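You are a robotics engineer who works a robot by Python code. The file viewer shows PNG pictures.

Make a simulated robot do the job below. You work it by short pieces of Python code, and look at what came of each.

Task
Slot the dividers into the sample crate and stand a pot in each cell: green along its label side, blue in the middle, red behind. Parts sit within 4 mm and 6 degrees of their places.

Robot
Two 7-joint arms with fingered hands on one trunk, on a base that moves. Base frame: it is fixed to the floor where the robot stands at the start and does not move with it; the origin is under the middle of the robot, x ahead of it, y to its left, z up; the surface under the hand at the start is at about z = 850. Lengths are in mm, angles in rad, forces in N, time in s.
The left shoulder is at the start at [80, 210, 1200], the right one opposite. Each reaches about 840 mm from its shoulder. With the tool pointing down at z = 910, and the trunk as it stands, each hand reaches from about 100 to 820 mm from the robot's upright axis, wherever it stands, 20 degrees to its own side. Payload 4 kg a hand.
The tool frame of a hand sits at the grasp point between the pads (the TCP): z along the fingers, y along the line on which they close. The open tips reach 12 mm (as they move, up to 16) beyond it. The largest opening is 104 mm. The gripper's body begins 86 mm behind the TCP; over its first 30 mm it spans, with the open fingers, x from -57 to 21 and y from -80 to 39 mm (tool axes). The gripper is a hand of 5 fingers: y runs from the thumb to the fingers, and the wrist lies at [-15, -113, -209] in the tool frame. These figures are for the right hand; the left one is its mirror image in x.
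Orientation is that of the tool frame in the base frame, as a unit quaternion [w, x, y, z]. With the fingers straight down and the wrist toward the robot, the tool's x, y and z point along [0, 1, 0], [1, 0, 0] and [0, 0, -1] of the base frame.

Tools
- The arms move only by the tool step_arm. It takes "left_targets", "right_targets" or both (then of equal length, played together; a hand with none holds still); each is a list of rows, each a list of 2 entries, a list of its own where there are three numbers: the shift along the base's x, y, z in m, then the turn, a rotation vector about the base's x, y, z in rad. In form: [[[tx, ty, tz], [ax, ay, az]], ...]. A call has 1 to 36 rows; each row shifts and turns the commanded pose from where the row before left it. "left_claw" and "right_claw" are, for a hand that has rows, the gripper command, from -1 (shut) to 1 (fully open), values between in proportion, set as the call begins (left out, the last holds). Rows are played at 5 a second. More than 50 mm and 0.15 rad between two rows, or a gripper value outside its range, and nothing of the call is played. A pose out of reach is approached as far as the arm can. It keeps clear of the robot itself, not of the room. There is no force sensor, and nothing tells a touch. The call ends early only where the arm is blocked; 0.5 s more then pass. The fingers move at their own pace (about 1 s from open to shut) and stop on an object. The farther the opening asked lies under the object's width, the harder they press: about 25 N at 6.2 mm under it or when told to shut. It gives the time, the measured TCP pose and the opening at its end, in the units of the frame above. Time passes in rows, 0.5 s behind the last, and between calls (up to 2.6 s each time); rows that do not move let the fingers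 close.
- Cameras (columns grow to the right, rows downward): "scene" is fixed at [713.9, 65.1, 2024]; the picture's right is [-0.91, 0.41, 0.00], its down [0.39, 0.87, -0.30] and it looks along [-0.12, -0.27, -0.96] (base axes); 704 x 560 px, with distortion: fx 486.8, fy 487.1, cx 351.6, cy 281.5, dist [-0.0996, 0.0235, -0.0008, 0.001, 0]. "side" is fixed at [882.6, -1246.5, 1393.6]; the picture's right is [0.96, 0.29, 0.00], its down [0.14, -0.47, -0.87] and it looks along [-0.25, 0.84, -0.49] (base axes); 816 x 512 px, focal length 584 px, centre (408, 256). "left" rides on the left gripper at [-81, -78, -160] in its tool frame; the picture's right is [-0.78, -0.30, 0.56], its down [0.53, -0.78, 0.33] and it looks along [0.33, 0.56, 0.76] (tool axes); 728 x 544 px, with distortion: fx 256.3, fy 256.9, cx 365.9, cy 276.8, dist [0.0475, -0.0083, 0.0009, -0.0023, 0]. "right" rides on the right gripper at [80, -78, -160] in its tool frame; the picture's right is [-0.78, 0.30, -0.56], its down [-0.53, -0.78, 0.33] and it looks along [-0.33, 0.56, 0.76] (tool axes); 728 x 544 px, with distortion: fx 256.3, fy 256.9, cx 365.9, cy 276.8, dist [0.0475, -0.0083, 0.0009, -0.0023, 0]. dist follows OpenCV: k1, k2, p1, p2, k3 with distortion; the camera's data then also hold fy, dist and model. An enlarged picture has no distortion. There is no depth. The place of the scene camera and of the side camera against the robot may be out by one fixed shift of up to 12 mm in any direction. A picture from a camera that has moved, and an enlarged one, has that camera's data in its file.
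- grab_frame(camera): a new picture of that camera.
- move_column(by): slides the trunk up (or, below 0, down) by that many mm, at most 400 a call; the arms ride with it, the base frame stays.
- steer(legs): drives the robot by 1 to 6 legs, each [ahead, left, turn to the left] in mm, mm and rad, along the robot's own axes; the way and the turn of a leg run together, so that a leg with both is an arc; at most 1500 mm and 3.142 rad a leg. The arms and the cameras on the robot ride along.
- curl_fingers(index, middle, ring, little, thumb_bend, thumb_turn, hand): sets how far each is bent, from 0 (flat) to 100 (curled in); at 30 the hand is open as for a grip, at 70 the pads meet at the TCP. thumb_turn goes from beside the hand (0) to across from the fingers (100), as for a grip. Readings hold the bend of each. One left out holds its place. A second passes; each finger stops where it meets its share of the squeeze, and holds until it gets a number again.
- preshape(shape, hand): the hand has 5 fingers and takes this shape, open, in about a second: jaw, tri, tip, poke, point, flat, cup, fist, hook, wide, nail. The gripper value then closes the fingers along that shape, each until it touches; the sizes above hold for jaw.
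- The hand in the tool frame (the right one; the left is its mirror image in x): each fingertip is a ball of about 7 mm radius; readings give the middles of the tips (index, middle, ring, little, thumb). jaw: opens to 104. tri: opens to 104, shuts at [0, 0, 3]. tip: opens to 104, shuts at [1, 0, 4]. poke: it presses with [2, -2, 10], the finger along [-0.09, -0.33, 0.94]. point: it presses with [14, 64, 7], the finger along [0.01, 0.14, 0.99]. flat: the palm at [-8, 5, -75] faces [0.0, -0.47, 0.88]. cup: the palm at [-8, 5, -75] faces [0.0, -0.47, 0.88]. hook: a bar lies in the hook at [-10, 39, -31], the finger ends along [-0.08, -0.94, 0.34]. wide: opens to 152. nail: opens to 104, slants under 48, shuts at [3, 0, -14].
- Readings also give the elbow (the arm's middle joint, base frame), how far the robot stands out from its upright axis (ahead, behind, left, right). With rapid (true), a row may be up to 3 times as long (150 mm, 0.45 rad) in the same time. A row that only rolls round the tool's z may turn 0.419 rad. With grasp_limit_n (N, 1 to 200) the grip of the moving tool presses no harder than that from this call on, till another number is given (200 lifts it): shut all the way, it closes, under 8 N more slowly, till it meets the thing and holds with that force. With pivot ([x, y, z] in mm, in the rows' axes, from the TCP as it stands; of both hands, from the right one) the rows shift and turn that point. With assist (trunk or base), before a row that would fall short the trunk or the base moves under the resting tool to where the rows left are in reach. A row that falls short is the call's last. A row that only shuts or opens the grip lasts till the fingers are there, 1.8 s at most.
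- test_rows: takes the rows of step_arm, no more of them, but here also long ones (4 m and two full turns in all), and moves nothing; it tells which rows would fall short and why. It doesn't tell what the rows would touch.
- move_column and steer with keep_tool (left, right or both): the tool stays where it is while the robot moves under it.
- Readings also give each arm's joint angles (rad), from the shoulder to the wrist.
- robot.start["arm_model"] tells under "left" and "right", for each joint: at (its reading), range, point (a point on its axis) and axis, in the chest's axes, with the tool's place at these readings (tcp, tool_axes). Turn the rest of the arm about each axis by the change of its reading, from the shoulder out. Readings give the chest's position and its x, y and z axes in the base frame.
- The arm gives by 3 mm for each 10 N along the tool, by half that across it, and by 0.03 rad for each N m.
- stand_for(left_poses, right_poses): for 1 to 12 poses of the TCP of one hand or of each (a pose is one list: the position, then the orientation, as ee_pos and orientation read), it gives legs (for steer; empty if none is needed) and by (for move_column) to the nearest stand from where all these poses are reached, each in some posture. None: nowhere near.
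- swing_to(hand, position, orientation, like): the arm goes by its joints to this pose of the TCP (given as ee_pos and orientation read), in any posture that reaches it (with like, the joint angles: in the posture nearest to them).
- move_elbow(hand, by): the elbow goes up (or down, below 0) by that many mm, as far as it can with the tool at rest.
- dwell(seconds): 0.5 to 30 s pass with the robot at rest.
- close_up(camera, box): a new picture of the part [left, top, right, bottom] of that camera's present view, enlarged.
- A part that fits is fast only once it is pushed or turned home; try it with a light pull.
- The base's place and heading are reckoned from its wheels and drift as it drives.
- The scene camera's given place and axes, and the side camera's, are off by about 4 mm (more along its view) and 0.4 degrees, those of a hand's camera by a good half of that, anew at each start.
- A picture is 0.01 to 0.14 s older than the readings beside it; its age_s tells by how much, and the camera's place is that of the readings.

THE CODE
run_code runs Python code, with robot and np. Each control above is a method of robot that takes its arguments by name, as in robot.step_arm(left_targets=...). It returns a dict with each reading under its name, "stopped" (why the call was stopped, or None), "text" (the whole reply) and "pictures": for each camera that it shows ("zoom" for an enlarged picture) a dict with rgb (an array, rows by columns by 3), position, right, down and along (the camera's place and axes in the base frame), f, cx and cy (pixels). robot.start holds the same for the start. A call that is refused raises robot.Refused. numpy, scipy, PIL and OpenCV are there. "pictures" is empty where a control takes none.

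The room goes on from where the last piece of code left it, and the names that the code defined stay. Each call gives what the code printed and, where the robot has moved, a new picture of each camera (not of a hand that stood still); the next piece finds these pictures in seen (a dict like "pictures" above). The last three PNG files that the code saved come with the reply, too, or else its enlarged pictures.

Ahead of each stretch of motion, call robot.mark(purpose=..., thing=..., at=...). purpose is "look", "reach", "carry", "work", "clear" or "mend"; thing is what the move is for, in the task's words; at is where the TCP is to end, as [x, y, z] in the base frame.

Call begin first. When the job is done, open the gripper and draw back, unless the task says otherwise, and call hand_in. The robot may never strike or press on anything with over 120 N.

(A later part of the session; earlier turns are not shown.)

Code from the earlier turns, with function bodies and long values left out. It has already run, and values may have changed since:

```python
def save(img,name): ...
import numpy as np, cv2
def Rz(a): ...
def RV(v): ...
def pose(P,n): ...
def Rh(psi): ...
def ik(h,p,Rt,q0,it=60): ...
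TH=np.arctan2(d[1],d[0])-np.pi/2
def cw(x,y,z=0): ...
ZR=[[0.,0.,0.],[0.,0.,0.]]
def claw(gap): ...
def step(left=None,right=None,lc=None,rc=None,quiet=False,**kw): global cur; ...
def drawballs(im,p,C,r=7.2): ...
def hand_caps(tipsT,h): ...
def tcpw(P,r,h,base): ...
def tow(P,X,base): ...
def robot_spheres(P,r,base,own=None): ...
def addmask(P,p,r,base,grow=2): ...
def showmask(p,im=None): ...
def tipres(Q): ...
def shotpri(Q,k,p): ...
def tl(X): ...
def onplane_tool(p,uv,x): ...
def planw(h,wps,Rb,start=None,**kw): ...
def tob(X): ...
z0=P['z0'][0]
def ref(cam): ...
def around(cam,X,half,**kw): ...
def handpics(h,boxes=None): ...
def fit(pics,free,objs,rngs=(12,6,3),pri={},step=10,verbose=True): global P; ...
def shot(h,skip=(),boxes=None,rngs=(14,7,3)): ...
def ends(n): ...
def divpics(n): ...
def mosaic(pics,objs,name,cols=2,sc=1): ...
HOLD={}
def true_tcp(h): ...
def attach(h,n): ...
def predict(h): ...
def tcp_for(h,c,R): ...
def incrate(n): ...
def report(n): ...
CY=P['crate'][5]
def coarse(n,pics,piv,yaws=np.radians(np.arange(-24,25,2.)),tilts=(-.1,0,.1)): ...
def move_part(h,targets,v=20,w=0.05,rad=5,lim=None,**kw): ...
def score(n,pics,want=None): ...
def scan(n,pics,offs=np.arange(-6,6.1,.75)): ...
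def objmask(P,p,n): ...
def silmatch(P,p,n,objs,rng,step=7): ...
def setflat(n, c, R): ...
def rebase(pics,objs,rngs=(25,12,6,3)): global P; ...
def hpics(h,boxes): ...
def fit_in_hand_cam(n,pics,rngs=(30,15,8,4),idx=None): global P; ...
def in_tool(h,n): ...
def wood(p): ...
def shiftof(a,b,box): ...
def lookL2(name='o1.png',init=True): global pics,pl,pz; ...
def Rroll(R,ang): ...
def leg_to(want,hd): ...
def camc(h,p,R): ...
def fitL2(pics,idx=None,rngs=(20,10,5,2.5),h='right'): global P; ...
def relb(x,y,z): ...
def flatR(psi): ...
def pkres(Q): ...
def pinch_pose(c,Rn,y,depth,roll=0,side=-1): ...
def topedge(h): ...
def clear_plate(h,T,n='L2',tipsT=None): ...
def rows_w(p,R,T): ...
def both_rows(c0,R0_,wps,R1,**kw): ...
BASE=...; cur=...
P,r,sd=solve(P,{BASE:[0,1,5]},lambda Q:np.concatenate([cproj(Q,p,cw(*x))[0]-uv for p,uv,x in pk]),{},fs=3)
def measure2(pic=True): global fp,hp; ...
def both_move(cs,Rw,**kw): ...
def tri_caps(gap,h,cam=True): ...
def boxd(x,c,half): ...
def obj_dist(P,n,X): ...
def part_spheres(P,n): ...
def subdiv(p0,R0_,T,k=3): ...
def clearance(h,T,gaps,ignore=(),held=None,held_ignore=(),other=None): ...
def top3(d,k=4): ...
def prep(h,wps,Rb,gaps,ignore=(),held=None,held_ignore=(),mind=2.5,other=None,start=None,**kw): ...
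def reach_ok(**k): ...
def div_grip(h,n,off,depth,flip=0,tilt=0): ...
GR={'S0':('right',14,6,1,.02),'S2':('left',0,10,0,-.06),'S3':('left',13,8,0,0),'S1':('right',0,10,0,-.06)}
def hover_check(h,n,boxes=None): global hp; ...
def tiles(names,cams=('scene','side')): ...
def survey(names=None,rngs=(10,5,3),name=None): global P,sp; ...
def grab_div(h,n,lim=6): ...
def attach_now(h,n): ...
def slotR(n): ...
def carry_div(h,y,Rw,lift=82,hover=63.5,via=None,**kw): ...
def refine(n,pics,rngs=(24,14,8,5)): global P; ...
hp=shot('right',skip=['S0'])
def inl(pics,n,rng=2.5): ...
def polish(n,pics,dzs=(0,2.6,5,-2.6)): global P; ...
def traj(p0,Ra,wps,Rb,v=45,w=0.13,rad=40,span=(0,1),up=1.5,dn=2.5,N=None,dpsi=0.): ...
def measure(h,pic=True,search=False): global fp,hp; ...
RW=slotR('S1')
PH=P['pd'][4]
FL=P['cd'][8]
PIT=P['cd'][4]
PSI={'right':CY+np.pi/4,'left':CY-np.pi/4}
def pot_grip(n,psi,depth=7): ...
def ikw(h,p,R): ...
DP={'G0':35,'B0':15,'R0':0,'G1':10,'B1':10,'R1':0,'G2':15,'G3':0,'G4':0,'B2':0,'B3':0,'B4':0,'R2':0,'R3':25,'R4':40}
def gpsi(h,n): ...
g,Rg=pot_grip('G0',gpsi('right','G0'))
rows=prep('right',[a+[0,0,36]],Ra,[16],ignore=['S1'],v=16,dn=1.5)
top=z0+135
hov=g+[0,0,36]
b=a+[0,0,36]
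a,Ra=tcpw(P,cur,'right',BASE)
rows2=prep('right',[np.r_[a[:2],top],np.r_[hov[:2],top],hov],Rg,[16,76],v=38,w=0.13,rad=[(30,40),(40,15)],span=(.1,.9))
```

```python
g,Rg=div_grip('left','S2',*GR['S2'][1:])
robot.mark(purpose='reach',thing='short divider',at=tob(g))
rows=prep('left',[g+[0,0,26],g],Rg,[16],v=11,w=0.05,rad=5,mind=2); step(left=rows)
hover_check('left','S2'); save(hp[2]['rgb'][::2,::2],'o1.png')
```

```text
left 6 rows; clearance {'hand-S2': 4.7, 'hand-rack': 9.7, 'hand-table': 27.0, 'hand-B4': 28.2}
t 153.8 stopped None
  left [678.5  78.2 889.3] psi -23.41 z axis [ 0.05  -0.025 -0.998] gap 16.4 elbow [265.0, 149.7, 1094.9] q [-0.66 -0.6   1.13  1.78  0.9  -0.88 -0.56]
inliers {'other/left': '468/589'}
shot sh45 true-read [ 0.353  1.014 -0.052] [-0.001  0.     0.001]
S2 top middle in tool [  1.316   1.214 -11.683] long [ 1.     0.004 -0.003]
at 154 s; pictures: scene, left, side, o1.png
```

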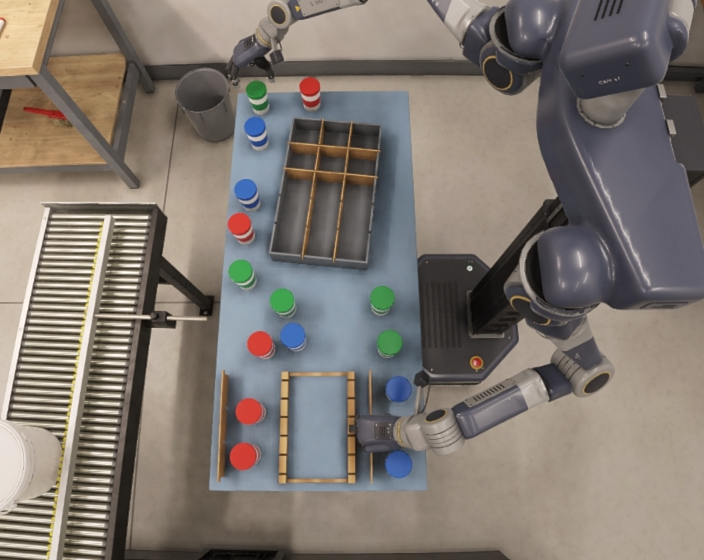

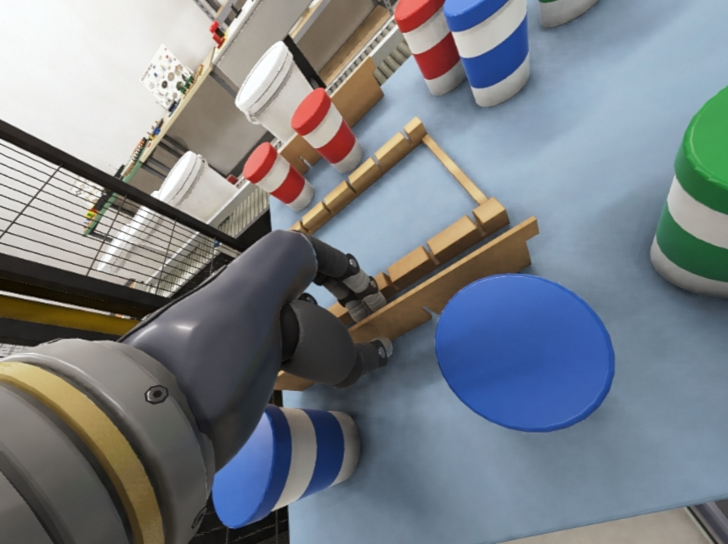

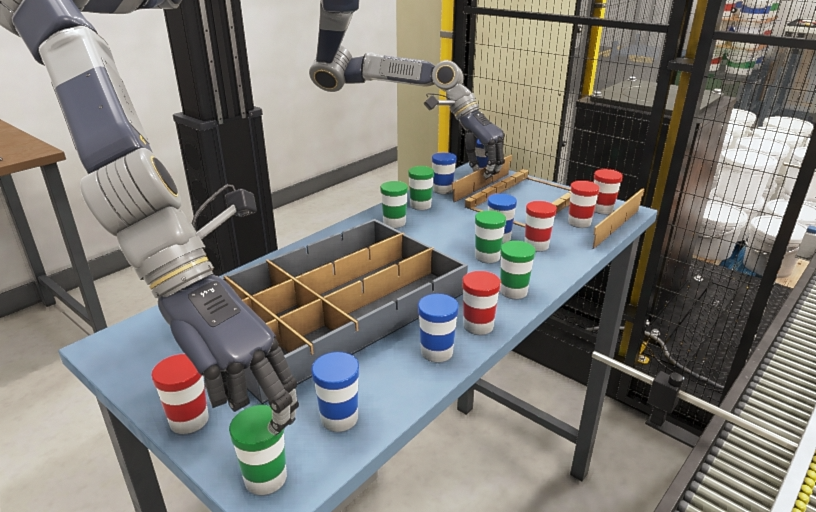

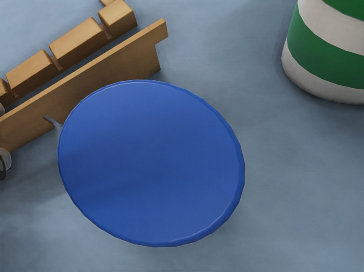

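```python
grab_div('left','S2',lim=6.5)
RW=Rz(CY-np.pi/2); h='left'; a,Ra=true_tcp(h); pt,Rt=tcp_for(h,cw(0,39.04,62),RW); top=a[2]+110
k=dict(v=34,w=0.1,rad=[(15,30),(40,14)],span=(.17,.88),up=2.5,dn=3)
rows=prep(h,[np.r_[a[:2],top],np.r_[pt[:2],top],pt],Rt,[3],held=HOLD[h],held_ignore=['table'],mind=3,**k); reach_ok(left=rows)
T=traj(a,Ra,[np.r_[a[:2],top],np.r_[pt[:2],top],pt],Rt,**k); print(clearance(h,subdiv(a,Ra,T),[3],held=HOLD[h],held_ignore=['table']))
save(hp[2]['rgb'][::2,::2],'o1.png')
```

```text
t 155.1 stopped None
  left [678.5  78.3 889.3] psi -23.41 z axis [ 0.05  -0.025 -0.998] gap 0.6 elbow [264.6, 148.3, 1097.7] q [-0.66 -0.6   1.13  1.78  0.9  -0.88 -0.56]
inliers {'other/left': '353/459'}
shot sh46 true-read [ 0.321  1.076 -0.035] [-0.001  0.     0.001]
inliers {'S2/left': '196/198', 'S2/scene': '109/141', 'S2/side': '339/380'}
polish [0.81, 0.46, 0.43, 0.46]
direct 0.44 refined 0.81
S2 in crate: centre [-169.953  578.475    0.933] | bottom corners [-153.36   463.401    1.999] [-186.546  693.55    -0.132] | ear tips under [-151.952  460.053   35.432] [-186.229  697.765   33.232] | up [0.026 0.013 1.   ]
in hand [ 1.7   -3.042 36.649] top [  2.008   1.031 -12.594] up [ 0.006  0.082 -0.997]
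yaw in hand 1.5 tips [[-8.0, 6.9, 4.6], [9.4, 5.7, 4.2], [-0.2, -7.0, 2.0]]
left 27 rows; clearance {'part-L1': 7.5, 'part-L2': 7.6, 'part-crate': 8.0, 'hand-rack': 13.1}
{'part-L1': 7.5, 'part-L2': 7.6, 'part-crate': 8.0, 'hand-rack': 13.1, 'part-B4': 22.8, 'part-B2': 25.7, 'part-G2': 26.3, 'part-G3': 26.9, 'hand-B4': 27.9, 'hand-table': 27.9, 'part-rack': 28.7, 'part-G4': 31.3, 'part-B3': 32.0, 'hand-B3': 33.6, 'hand-L2': 41.3, 'hand-L1': 43.3, 'part-B1': 52.3, 'hand-S1': 63.8, 'part-S1': 75.2, 'hand-crate': 82.1, 'part-R1': 86.0, 'part-R2': 86.6, 'hand-S0': 128.8, 'hand-G4': 131.7, 'hand-B1': 147.5, 'part-S0': 153.3, 'hand-R1': 168.5, 'hand-otherarm': 211.8, 'part-S3': 221.3, 'part-otherarm': 245.6, 'hand-S3': 288.6}
at 155 s; pictures: scene, left, side, o1.png
```

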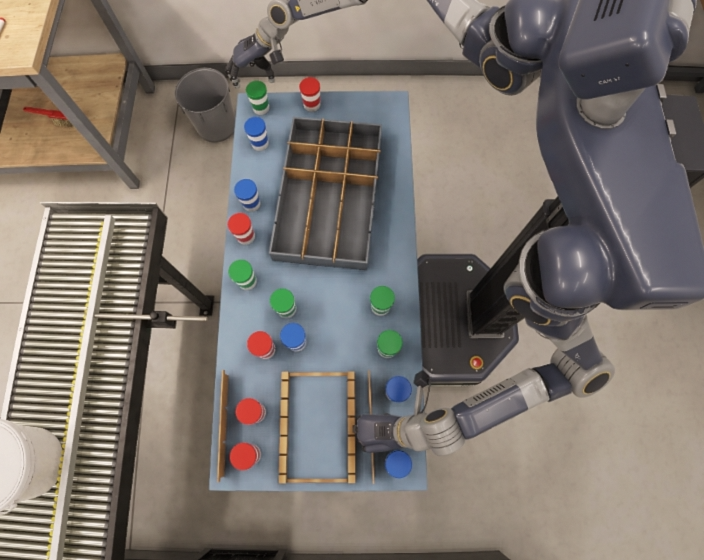

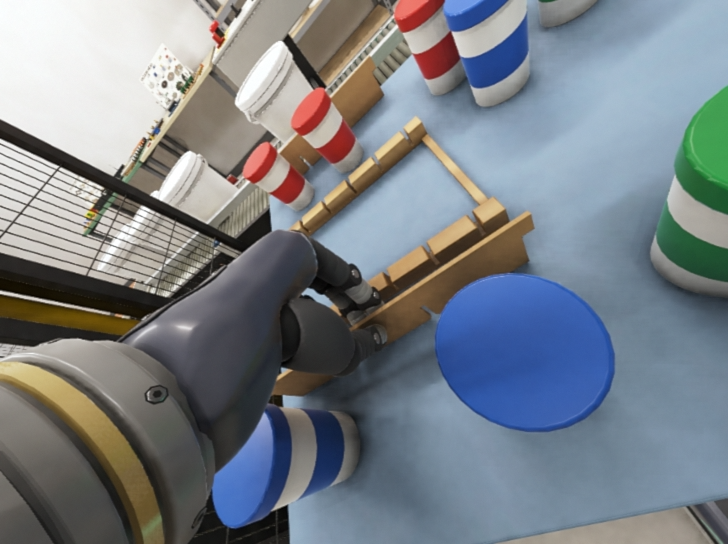

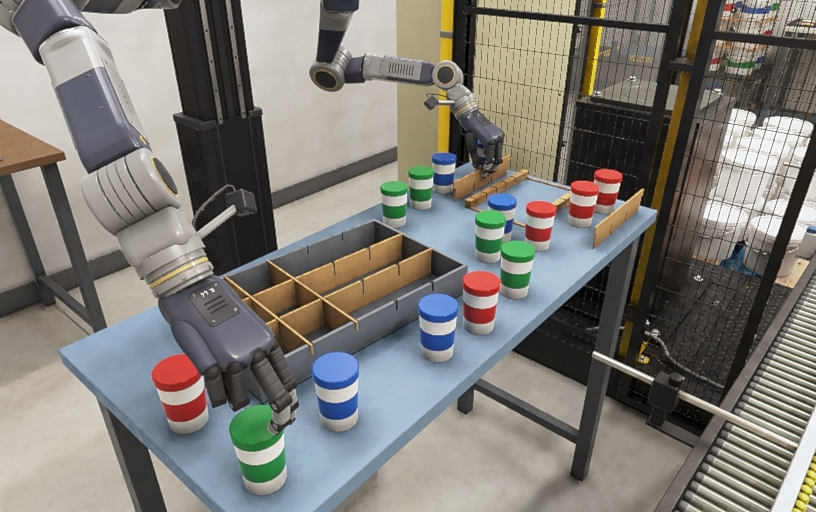

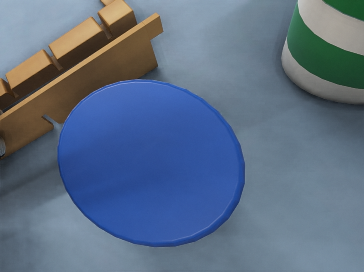

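```python
def wuv(u,v,z): return Rz(TH)@np.array([u,v,0.])+[0,0,z]
carry_div('left',39.04,RW,lift=110,hover=62,via=[wuv(685,170,top)],rad=[(15,30),(100,100),(40,14)],span=(.17,.88))
```

```text
left 27 rows; clearance {'part-L1': 7.5, 'part-L2': 7.6, 'part-crate': 8.0, 'hand-rack': 13.1}
t 163.6 stopped None
  left [ 554.6 -471.9  950.9] psi -121.37 z axis [-0.039 -0.072 -0.997] gap 0.0 elbow [488.1, -107.8, 1084.3] q [-0.36  0.64 -0.3   1.12  0.81 -1.37 -1.09]
inliers {'crate/left': '298/379', 'other/left': '661/707'}
shot sh47 true-read [-1.331 -0.084  0.466] [ 0.001  0.002 -0.001]
coarse 0.08
inliers {'S2/left': '222/240', 'S2/scene': '74/90', 'S2/side': '346/391'}
polish [0.72, 0.57, 0.37, 0.44]
direct 0.72 refined 0.72
S2 in crate: centre [-3.087 38.345 60.969] | bottom corners [-118.823   43.594   70.767] [112.65   33.097  51.17 ] | ear tips under [-119.775   44.525  104.371] [119.306  33.683  84.13 ] | up [0.085 0.023 0.996]
in hand [-1.924 -4.551 38.586] top [  2.366  -1.734 -10.559] up [ 0.087  0.057 -0.995]
yaw in hand -0.9 tips [[-9.2, 6.0, 4.3], [8.0, 6.2, 5.5], [-0.1, -7.3, 3.6]]
at 164 s; pictures: scene, left, side, o1.png
```

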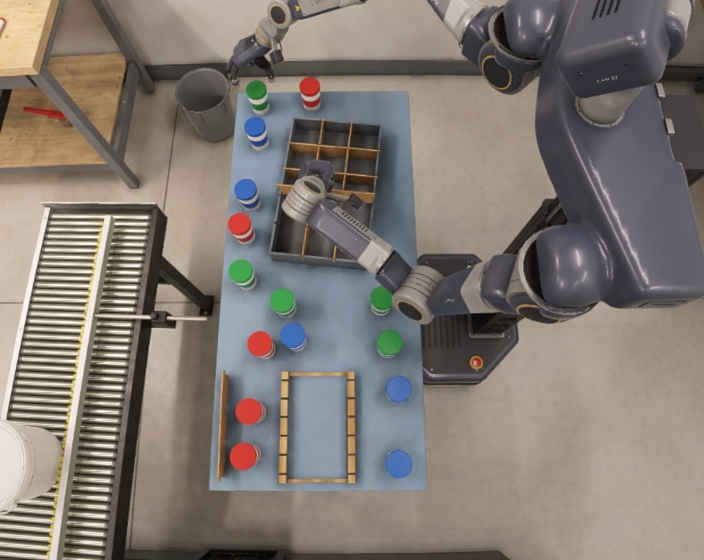

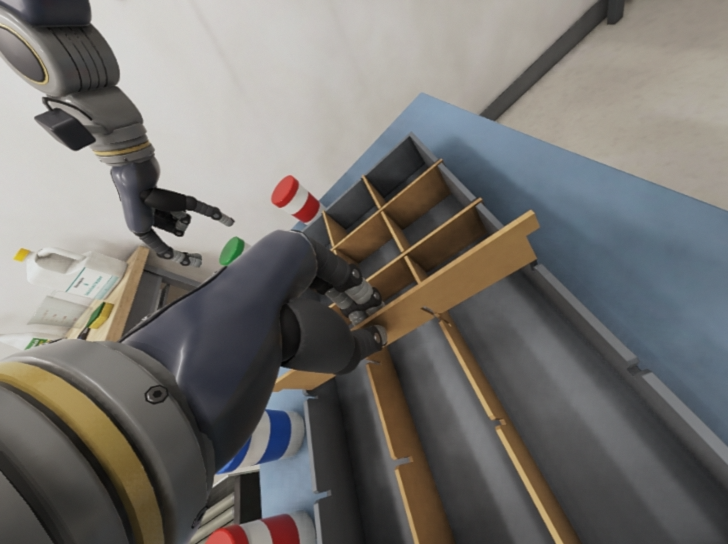

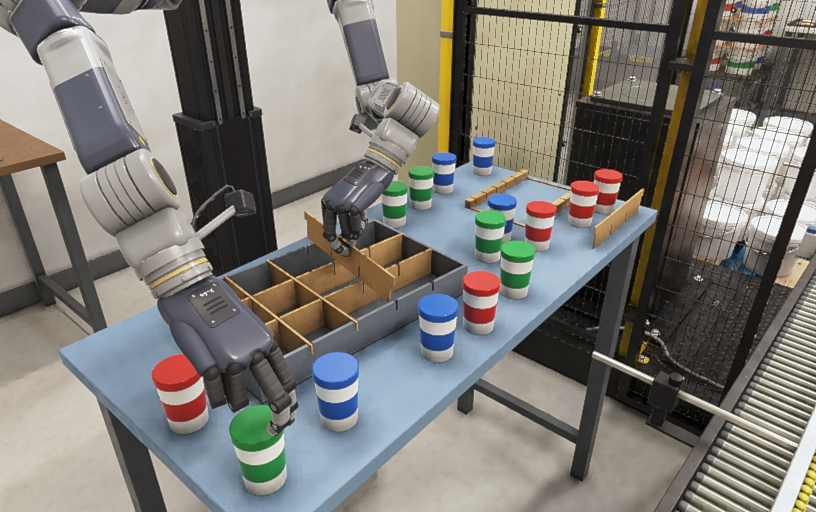

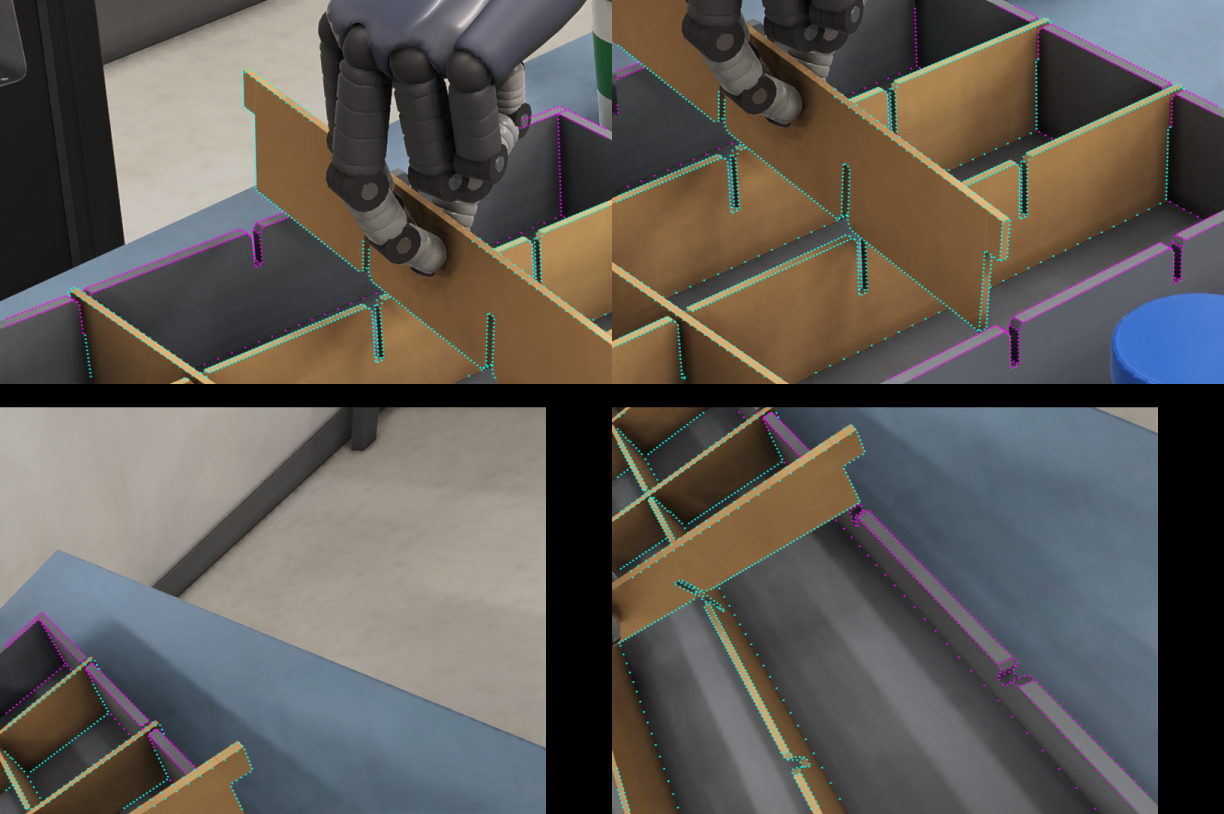

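```python
move_part('left',[(0,39.04,59.5),RW],v=6,w=0.035)
measure('left')
```

```text
t 164.8 stopped None
  left [ 555.2 -470.7  950.3] psi -119.14 z axis [ 0.05  -0.095 -0.994] gap 0.0 elbow [476.3, -97.9, 1073.5] q [-0.36  0.57 -0.32  1.22  0.72 -1.31 -1.04]
inliers {'crate/left': '305/380', 'other/left': '738/785'}
shot sh48 true-read [-0.604 -0.295 -0.556] [0.    0.001 0.002]
inliers {'S2/left': '238/242', 'S2/scene': '63/65', 'S2/side': '321/414'}
polish [0.75, 0.58, 0.31, 0.54]
direct 0.22 refined 0.75
S2 in crate: centre [ 0.884 39.517 60.437] | bottom corners [-115.234   35.094   56.498] [117.002  43.941  64.376] | ear tips under [-120.194   35.218   89.76 ] [119.675  44.355  97.897] | up [-0.034  0.008  0.999]
in hand [-1.834 -3.281 37.601] top [  0.886  -0.768 -11.673] up [ 0.055  0.051 -0.997]
yaw in hand 1.0 tips [[-9.2, 6.0, 4.3], [8.8, 5.6, 4.8], [-0.1, -7.3, 3.6]]
at 165 s; pictures: scene, left, side, o1.png
```

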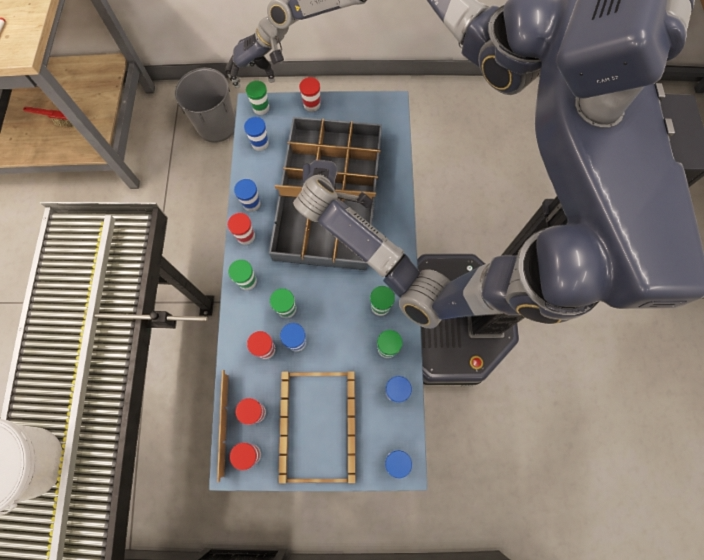

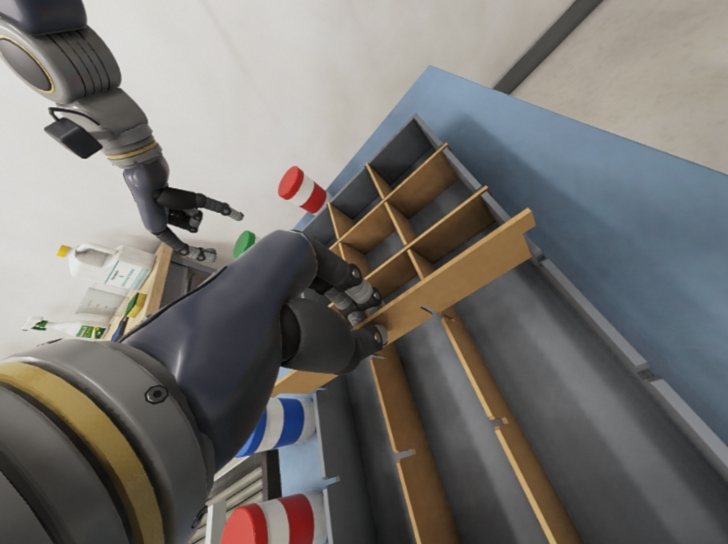

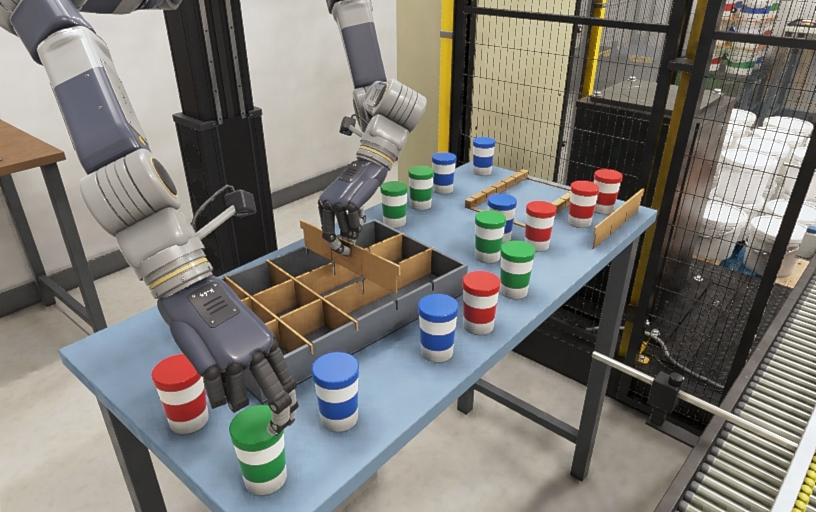

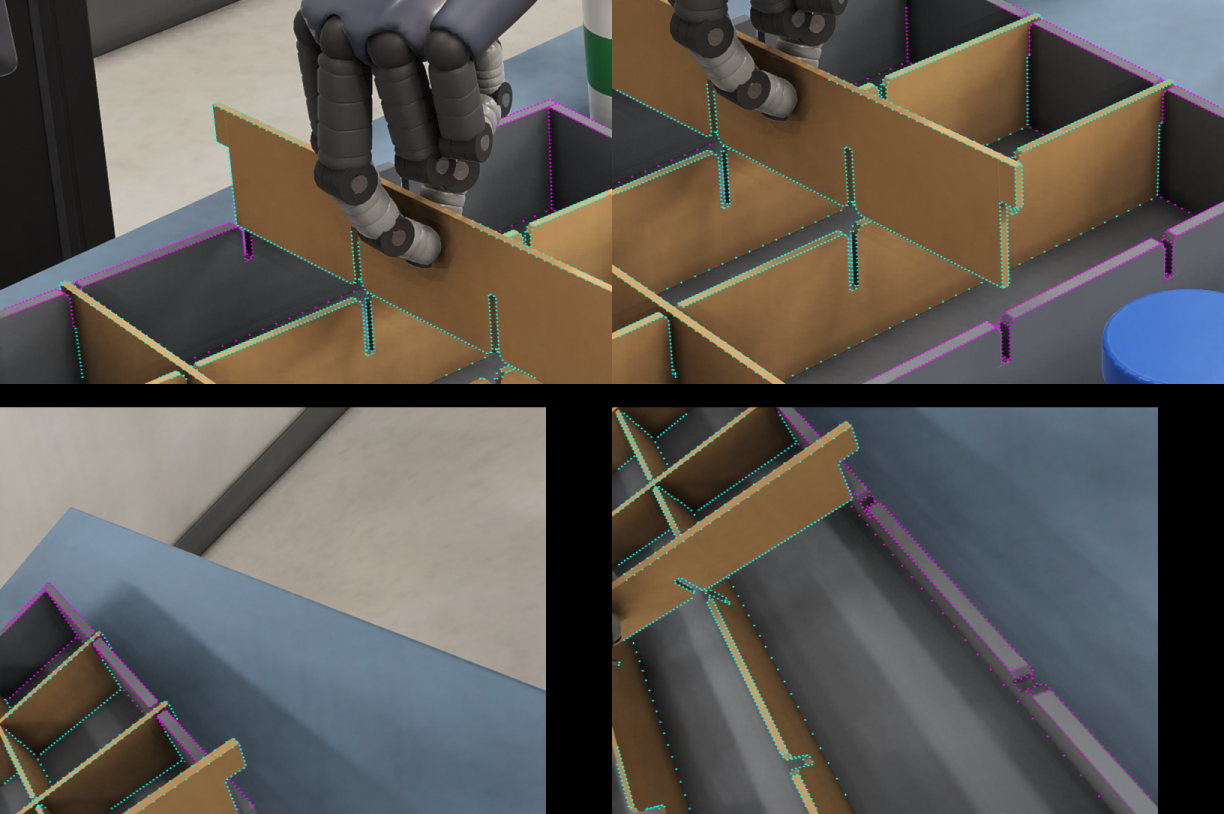

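```python
move_part('left',[(0,39.04,58),(0,39.04,42),RW],v=5,w=0.025,rad=1,span=(0,.2))
measure('left')
```

```text
t 166.8 stopped None
  left [ 554.  -472.2  930.9] psi -121.18 z axis [ 0.019 -0.072 -0.997] gap 0.0 elbow [480.7, -102.7, 1078.9] q [-0.37  0.6  -0.32  1.12  0.76 -1.3  -1.11]
inliers {'crate/left': '297/382', 'other/left': '656/708'}
shot sh49 true-read [-1.302 -1.223 -0.271] [-0.     0.002 -0.002]
inliers {'S2/left': '237/242', 'S2/scene': '65/65', 'S2/side': '247/327'}
polish [0.79, 0.58, 0.3, 0.55]
direct 0.79 refined 0.79
S2 in crate: centre [-0.793 38.826 41.379] | bottom corners [-117.033   40.558   43.34 ] [115.446  37.094  39.417] | ear tips under [-120.294   40.295   76.811] [119.826  36.718  72.759] | up [ 0.017 -0.01   1.   ]
in hand [-1.791 -5.393 37.413] top [  1.633  -2.359 -11.787] up [ 0.069  0.061 -0.996]
yaw in hand 0.4 tips [[-9.2, 6.0, 4.3], [9.3, 6.1, 4.8], [-0.1, -7.3, 3.6]]
at 167 s; pictures: scene, left, side, o1.png
```

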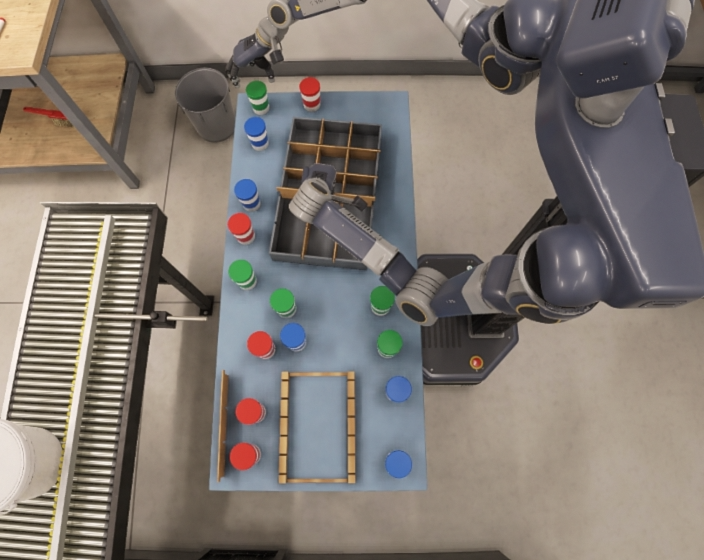

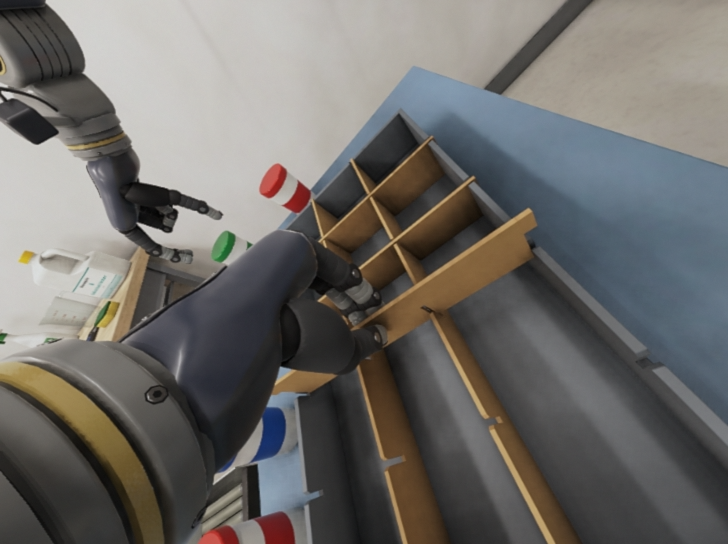

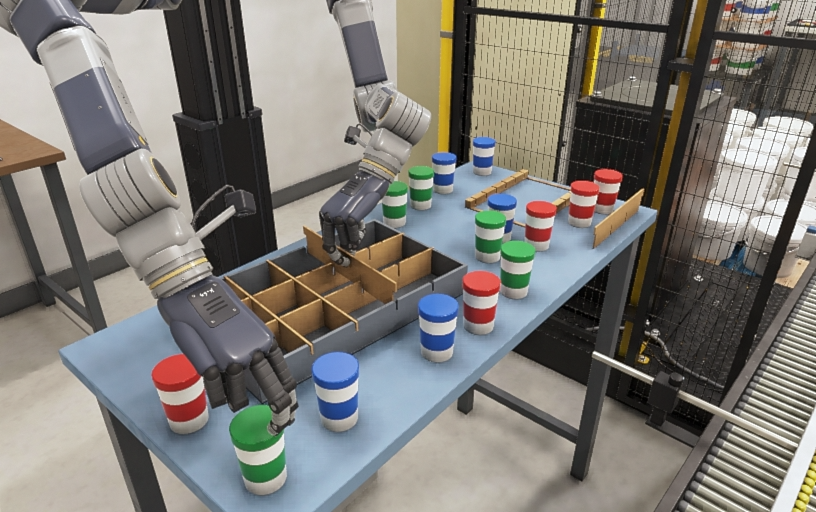

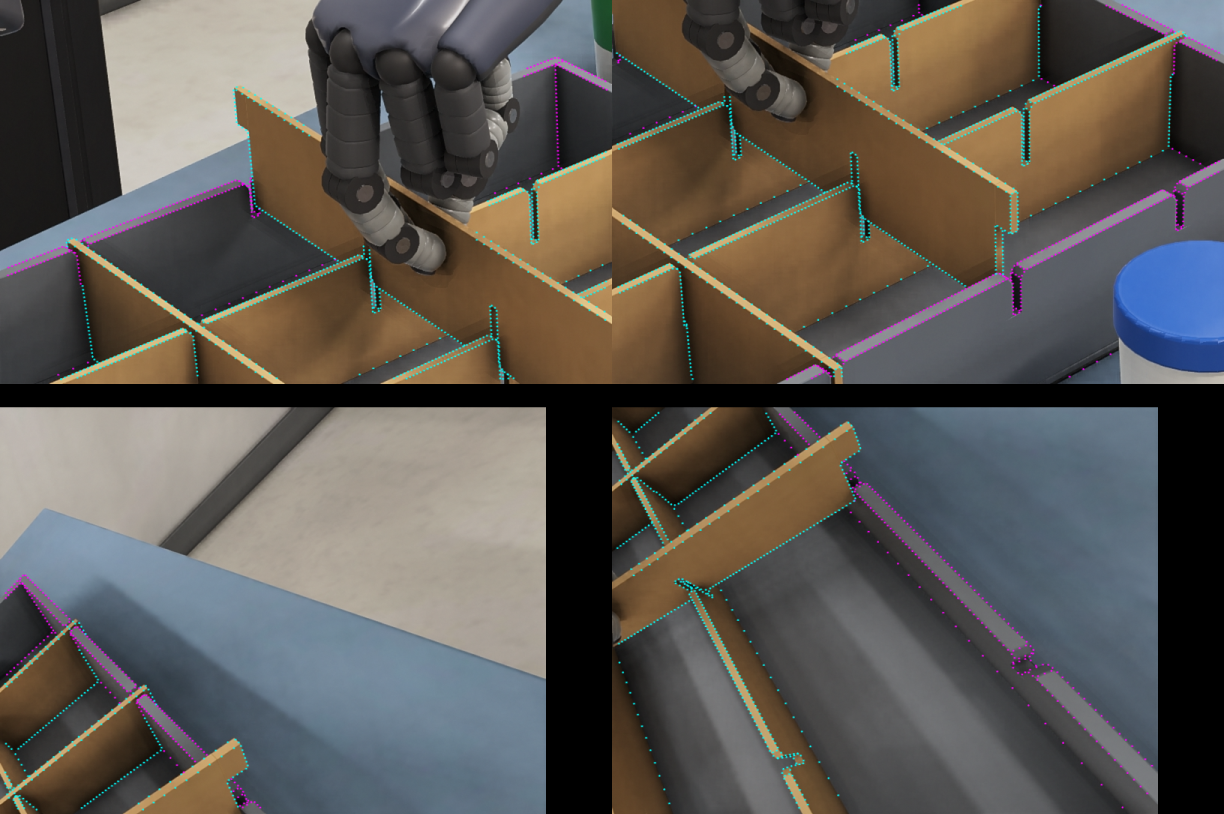

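```python
robot.mark(purpose='work',thing='short divider',at=tob(tcp_for('left',cw(0,39.04,4.6),RW)[0]))
move_part('left',[(0,39.04,38),(0,39.04,23.5),RW],v=5,w=0.02,rad=1,span=(0,.35))
measure('left')
```

```text
t 168.5 stopped None
  left [ 553.7 -469.8  912.6] psi -120.65 z axis [ 0.032 -0.089 -0.996] gap 0.0 elbow [472.7, -94.2, 1076.8] q [-0.37  0.57 -0.32  1.1   0.76 -1.24 -1.14]
inliers {'crate/left': '262/361', 'other/left': '619/665'}
shot sh50 true-read [-0.895  0.776 -0.055] [ 0.002  0.001 -0.001]
inliers {'S2/left': '208/217', 'S2/scene': '70/84', 'S2/side': '95/242'}
polish [0.6, 0.8, 0.35, 0.6]
direct 0.33 refined 0.80
S2 in crate: centre [-0.91  39.433 23.769] | bottom corners [-117.12    38.409   27.316] [115.301  40.458  20.221] | ear tips under [-119.918   38.114   60.828] [120.142  40.23   53.5  ] | up [ 0.031 -0.008  1.   ]
in hand [-0.366 -2.421 37.201] top [  4.613   0.895 -11.848] up [ 0.101  0.067 -0.993]
yaw in hand 1.3 tips [[-9.2, 6.0, 4.3], [8.8, 6.4, 3.6], [-0.1, -7.3, 3.6]]
at 168 s; pictures: scene, left, side, o1.png
```

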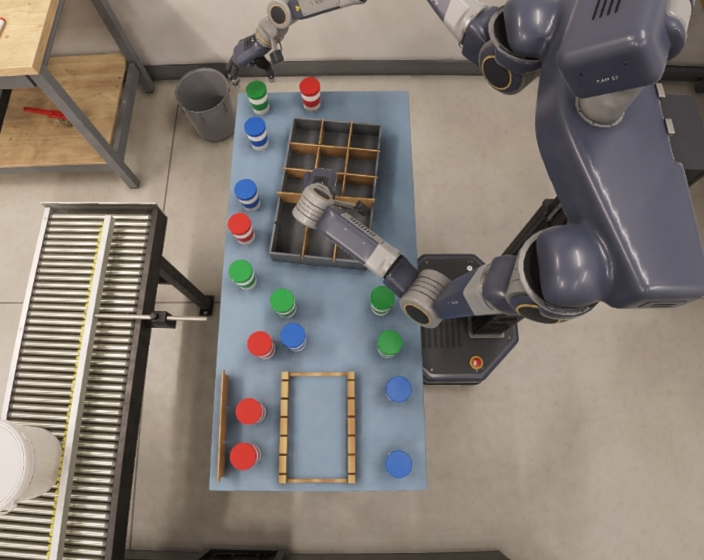

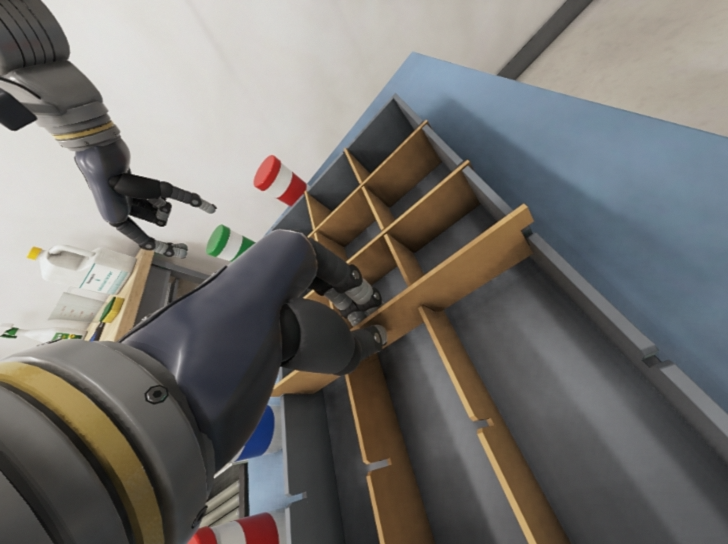

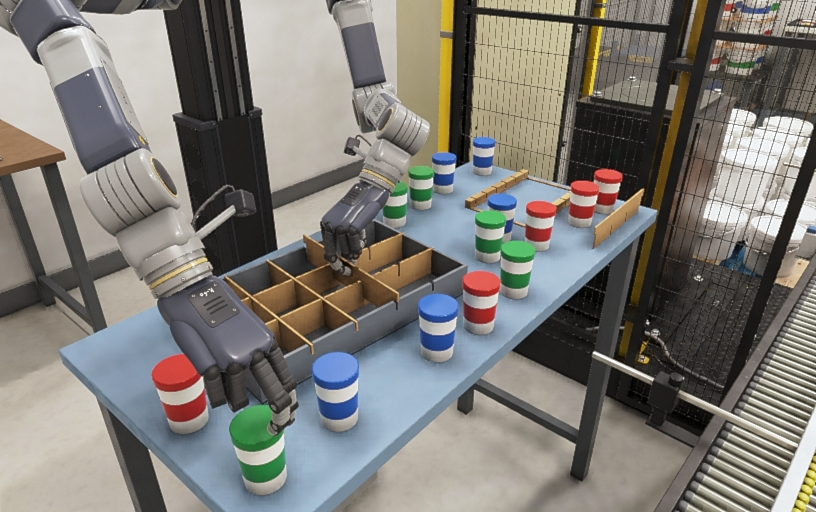

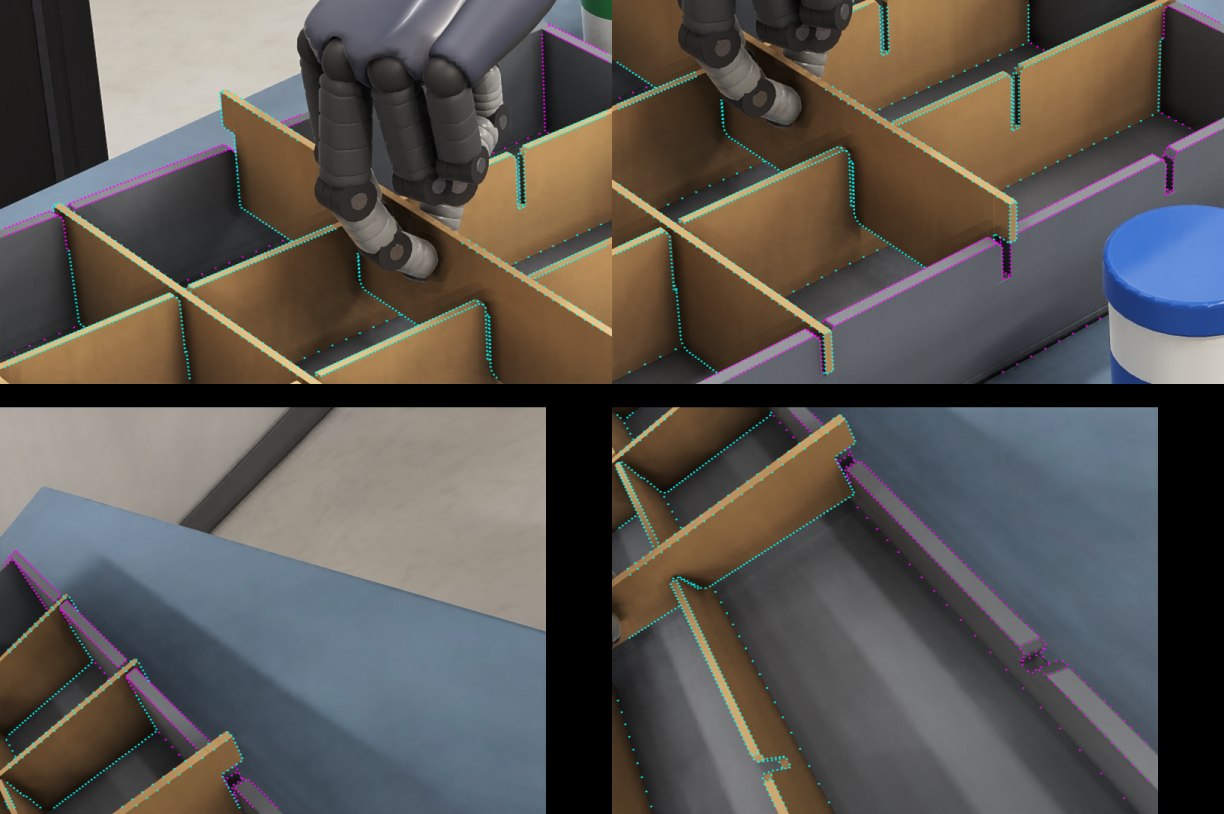

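```python
move_part('left',[(0.1,39.04,20),(0.1,39.04,4.4),RW],v=5,w=0.02,rad=1,span=(0,.5))
measure('left')
```

```text
t 170.0 stopped None
  left [ 553.6 -470.8  894.6] psi -121.21 z axis [ 0.053 -0.108 -0.993] gap 0.0 elbow [469.9, -93.0, 1073.3] q [-0.37  0.55 -0.32  1.07  0.77 -1.18 -1.2 ]
inliers {'crate/left': '297/371', 'other/left': '616/654'}
shot sh51 true-read [-1.228  0.827 -0.453] [-0.     0.001 -0.003]
inliers {'S2/left': '188/197', 'S2/scene': '73/82', 'S2/side': '68/181'}
polish [0.61, 0.87, 0.41, 0.44]
direct 0.87 refined 0.87
S2 in crate: centre [ 0.128 38.993  5.06 ] | bottom corners [-116.141   38.584    5.195] [116.396  39.403   4.924] | ear tips under [-119.923   38.467   38.611] [120.257  39.313  38.332] | up [ 0.001 -0.003  1.   ]
in hand [-0.598 -3.33  37.514] top [  4.413   0.092 -11.524] up [ 0.101  0.069 -0.992]
yaw in hand 1.5 tips [[-9.2, 6.0, 4.3], [8.8, 6.4, 3.6], [-0.1, -7.3, 3.6]]
at 170 s; pictures: scene, left, side, o1.png
```

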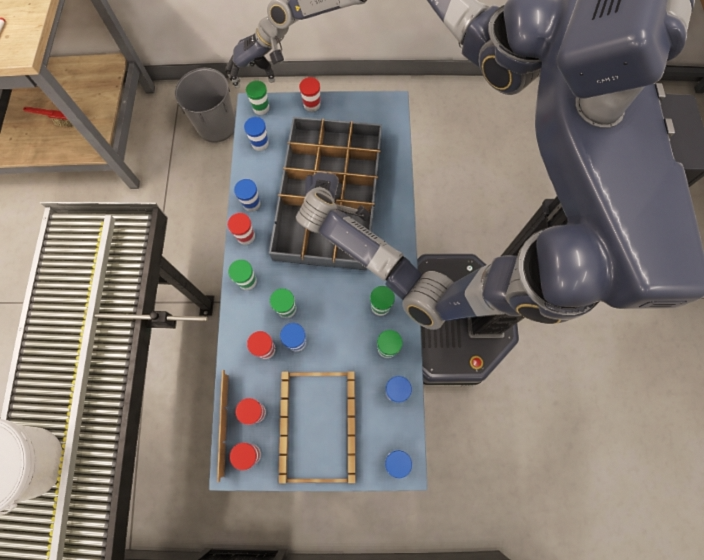

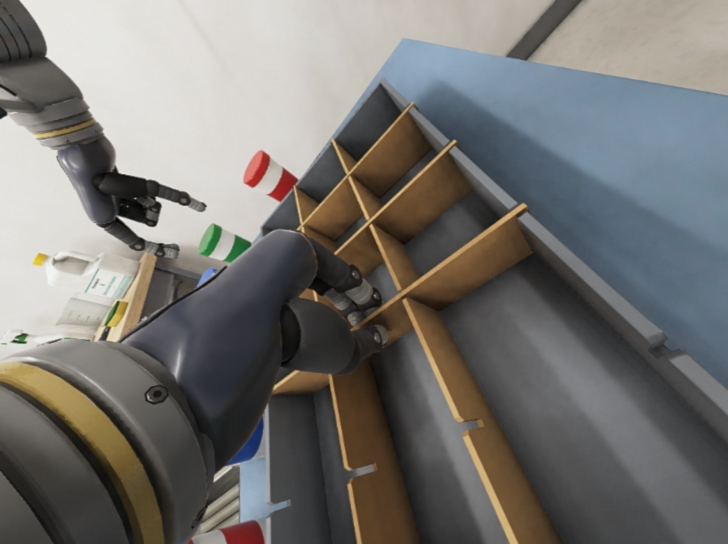

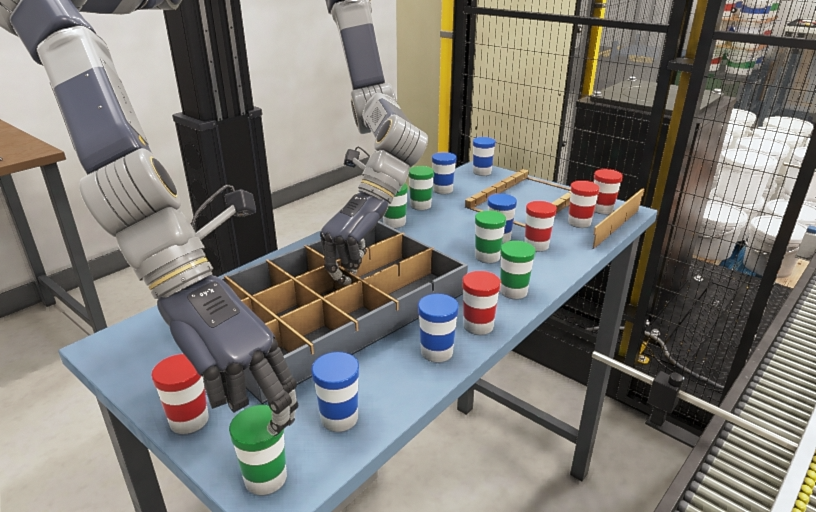

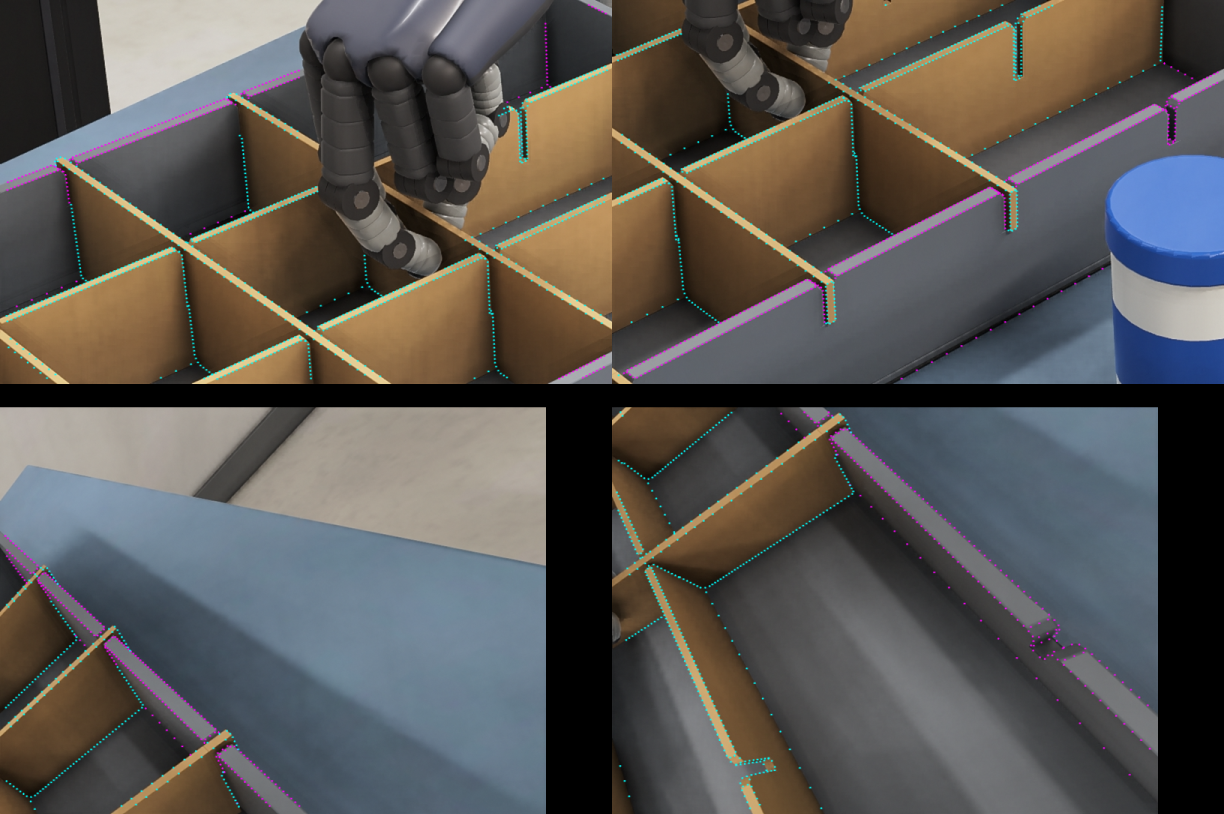

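```python
survey(['S3','R3','R4','R2','B2','G2','G3','G4','crate'])
for off in(0,6,13,19):
    for dep,tl_ in ((8,0),(10,0),(10,-.06),(10,.06),(10,.12)):
        g,Rg=div_grip('left','S3',off,dep,0,tl_)
        print(off,dep,tl_,top3(clearance('left',[(g+[0,0,z],Rg) for z in(0,10,20,30,40,60)],[16,3],ignore=['S3']),3),'%.0f/%.0f'%ikw('left',g,Rg)[:2])
```

```text
S3:0.0mm q1.00/261; R3:0.0mm q0.83/152; R4:0.0mm q0.82/131; R2:0.0mm q0.91/163; B2:0.0mm q0.92/228; G2:0.0mm q0.93/265; G3:0.2mm q0.94/79; G4:0.1mm q0.88/113; crate:0.0mm q0.95/631
0 8 0 {'hand-R3': 2.8, 'hand-R4': 26.4, 'hand-table': 29.7} 0/575
0 10 0 {'hand-R3': 2.3, 'hand-R4': 26.4, 'hand-table': 27.7} 0/576
0 10 -0.06 {'hand-R3': -0.4, 'hand-R4': 24.2, 'hand-table': 27.0} 0/569
0 10 0.06 {'hand-R3': 5.3, 'hand-table': 26.7, 'hand-R4': 28.7} 0/584
0 10 0.12 {'hand-R3': 8.5, 'hand-table': 25.8, 'hand-R4': 31.0} 0/594
6 8 0 {'hand-R3': 6.3, 'hand-R4': 24.0, 'hand-table': 29.7} 0/577
6 10 0 {'hand-R3': 5.9, 'hand-R4': 24.0, 'hand-table': 27.7} 0/578
6 10 -0.06 {'hand-R3': 3.5, 'hand-R4': 21.6, 'hand-table': 27.0} 0/571
6 10 0.06 {'hand-R3': 8.7, 'hand-R4': 26.3, 'hand-table': 26.7} 0/587
6 10 0.12 {'hand-R3': 11.6, 'hand-table': 25.8, 'hand-R4': 28.7} 0/596
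13 8 0 {'hand-R3': 11.0, 'hand-R4': 21.7, 'hand-table': 29.7} 0/580
13 10 0 {'hand-R3': 10.7, 'hand-R4': 21.7, 'hand-table': 27.7} 0/581
13 10 -0.06 {'hand-R3': 8.2, 'hand-R4': 19.3, 'hand-table': 27.0} 0/573
13 10 0.06 {'hand-R3': 13.2, 'hand-R4': 24.2, 'hand-table': 26.7} 0/589
13 10 0.12 {'hand-R3': 15.9, 'hand-table': 25.8, 'hand-R4': 26.6} 0/598
19 8 0 {'hand-R3': 15.4, 'hand-R4': 18.6, 'hand-table': 29.7} 0/582
19 10 0 {'hand-R3': 15.2, 'hand-R4': 18.4, 'hand-table': 27.7} 0/583
19 10 -0.06 {'hand-R3': 12.5, 'hand-R4': 17.0, 'hand-table': 27.0} 0/576
19 10 0.06 {'hand-R3': 17.5, 'hand-R4': 20.1, 'hand-table': 26.7} 0/591
19 10 0.12 {'hand-R3': 20.0, 'hand-R4': 22.0, 'hand-table': 25.8} 27/599
at 170 s; pictures: 700_zoom.png, 701_zoom.png, 702_zoom.png
```

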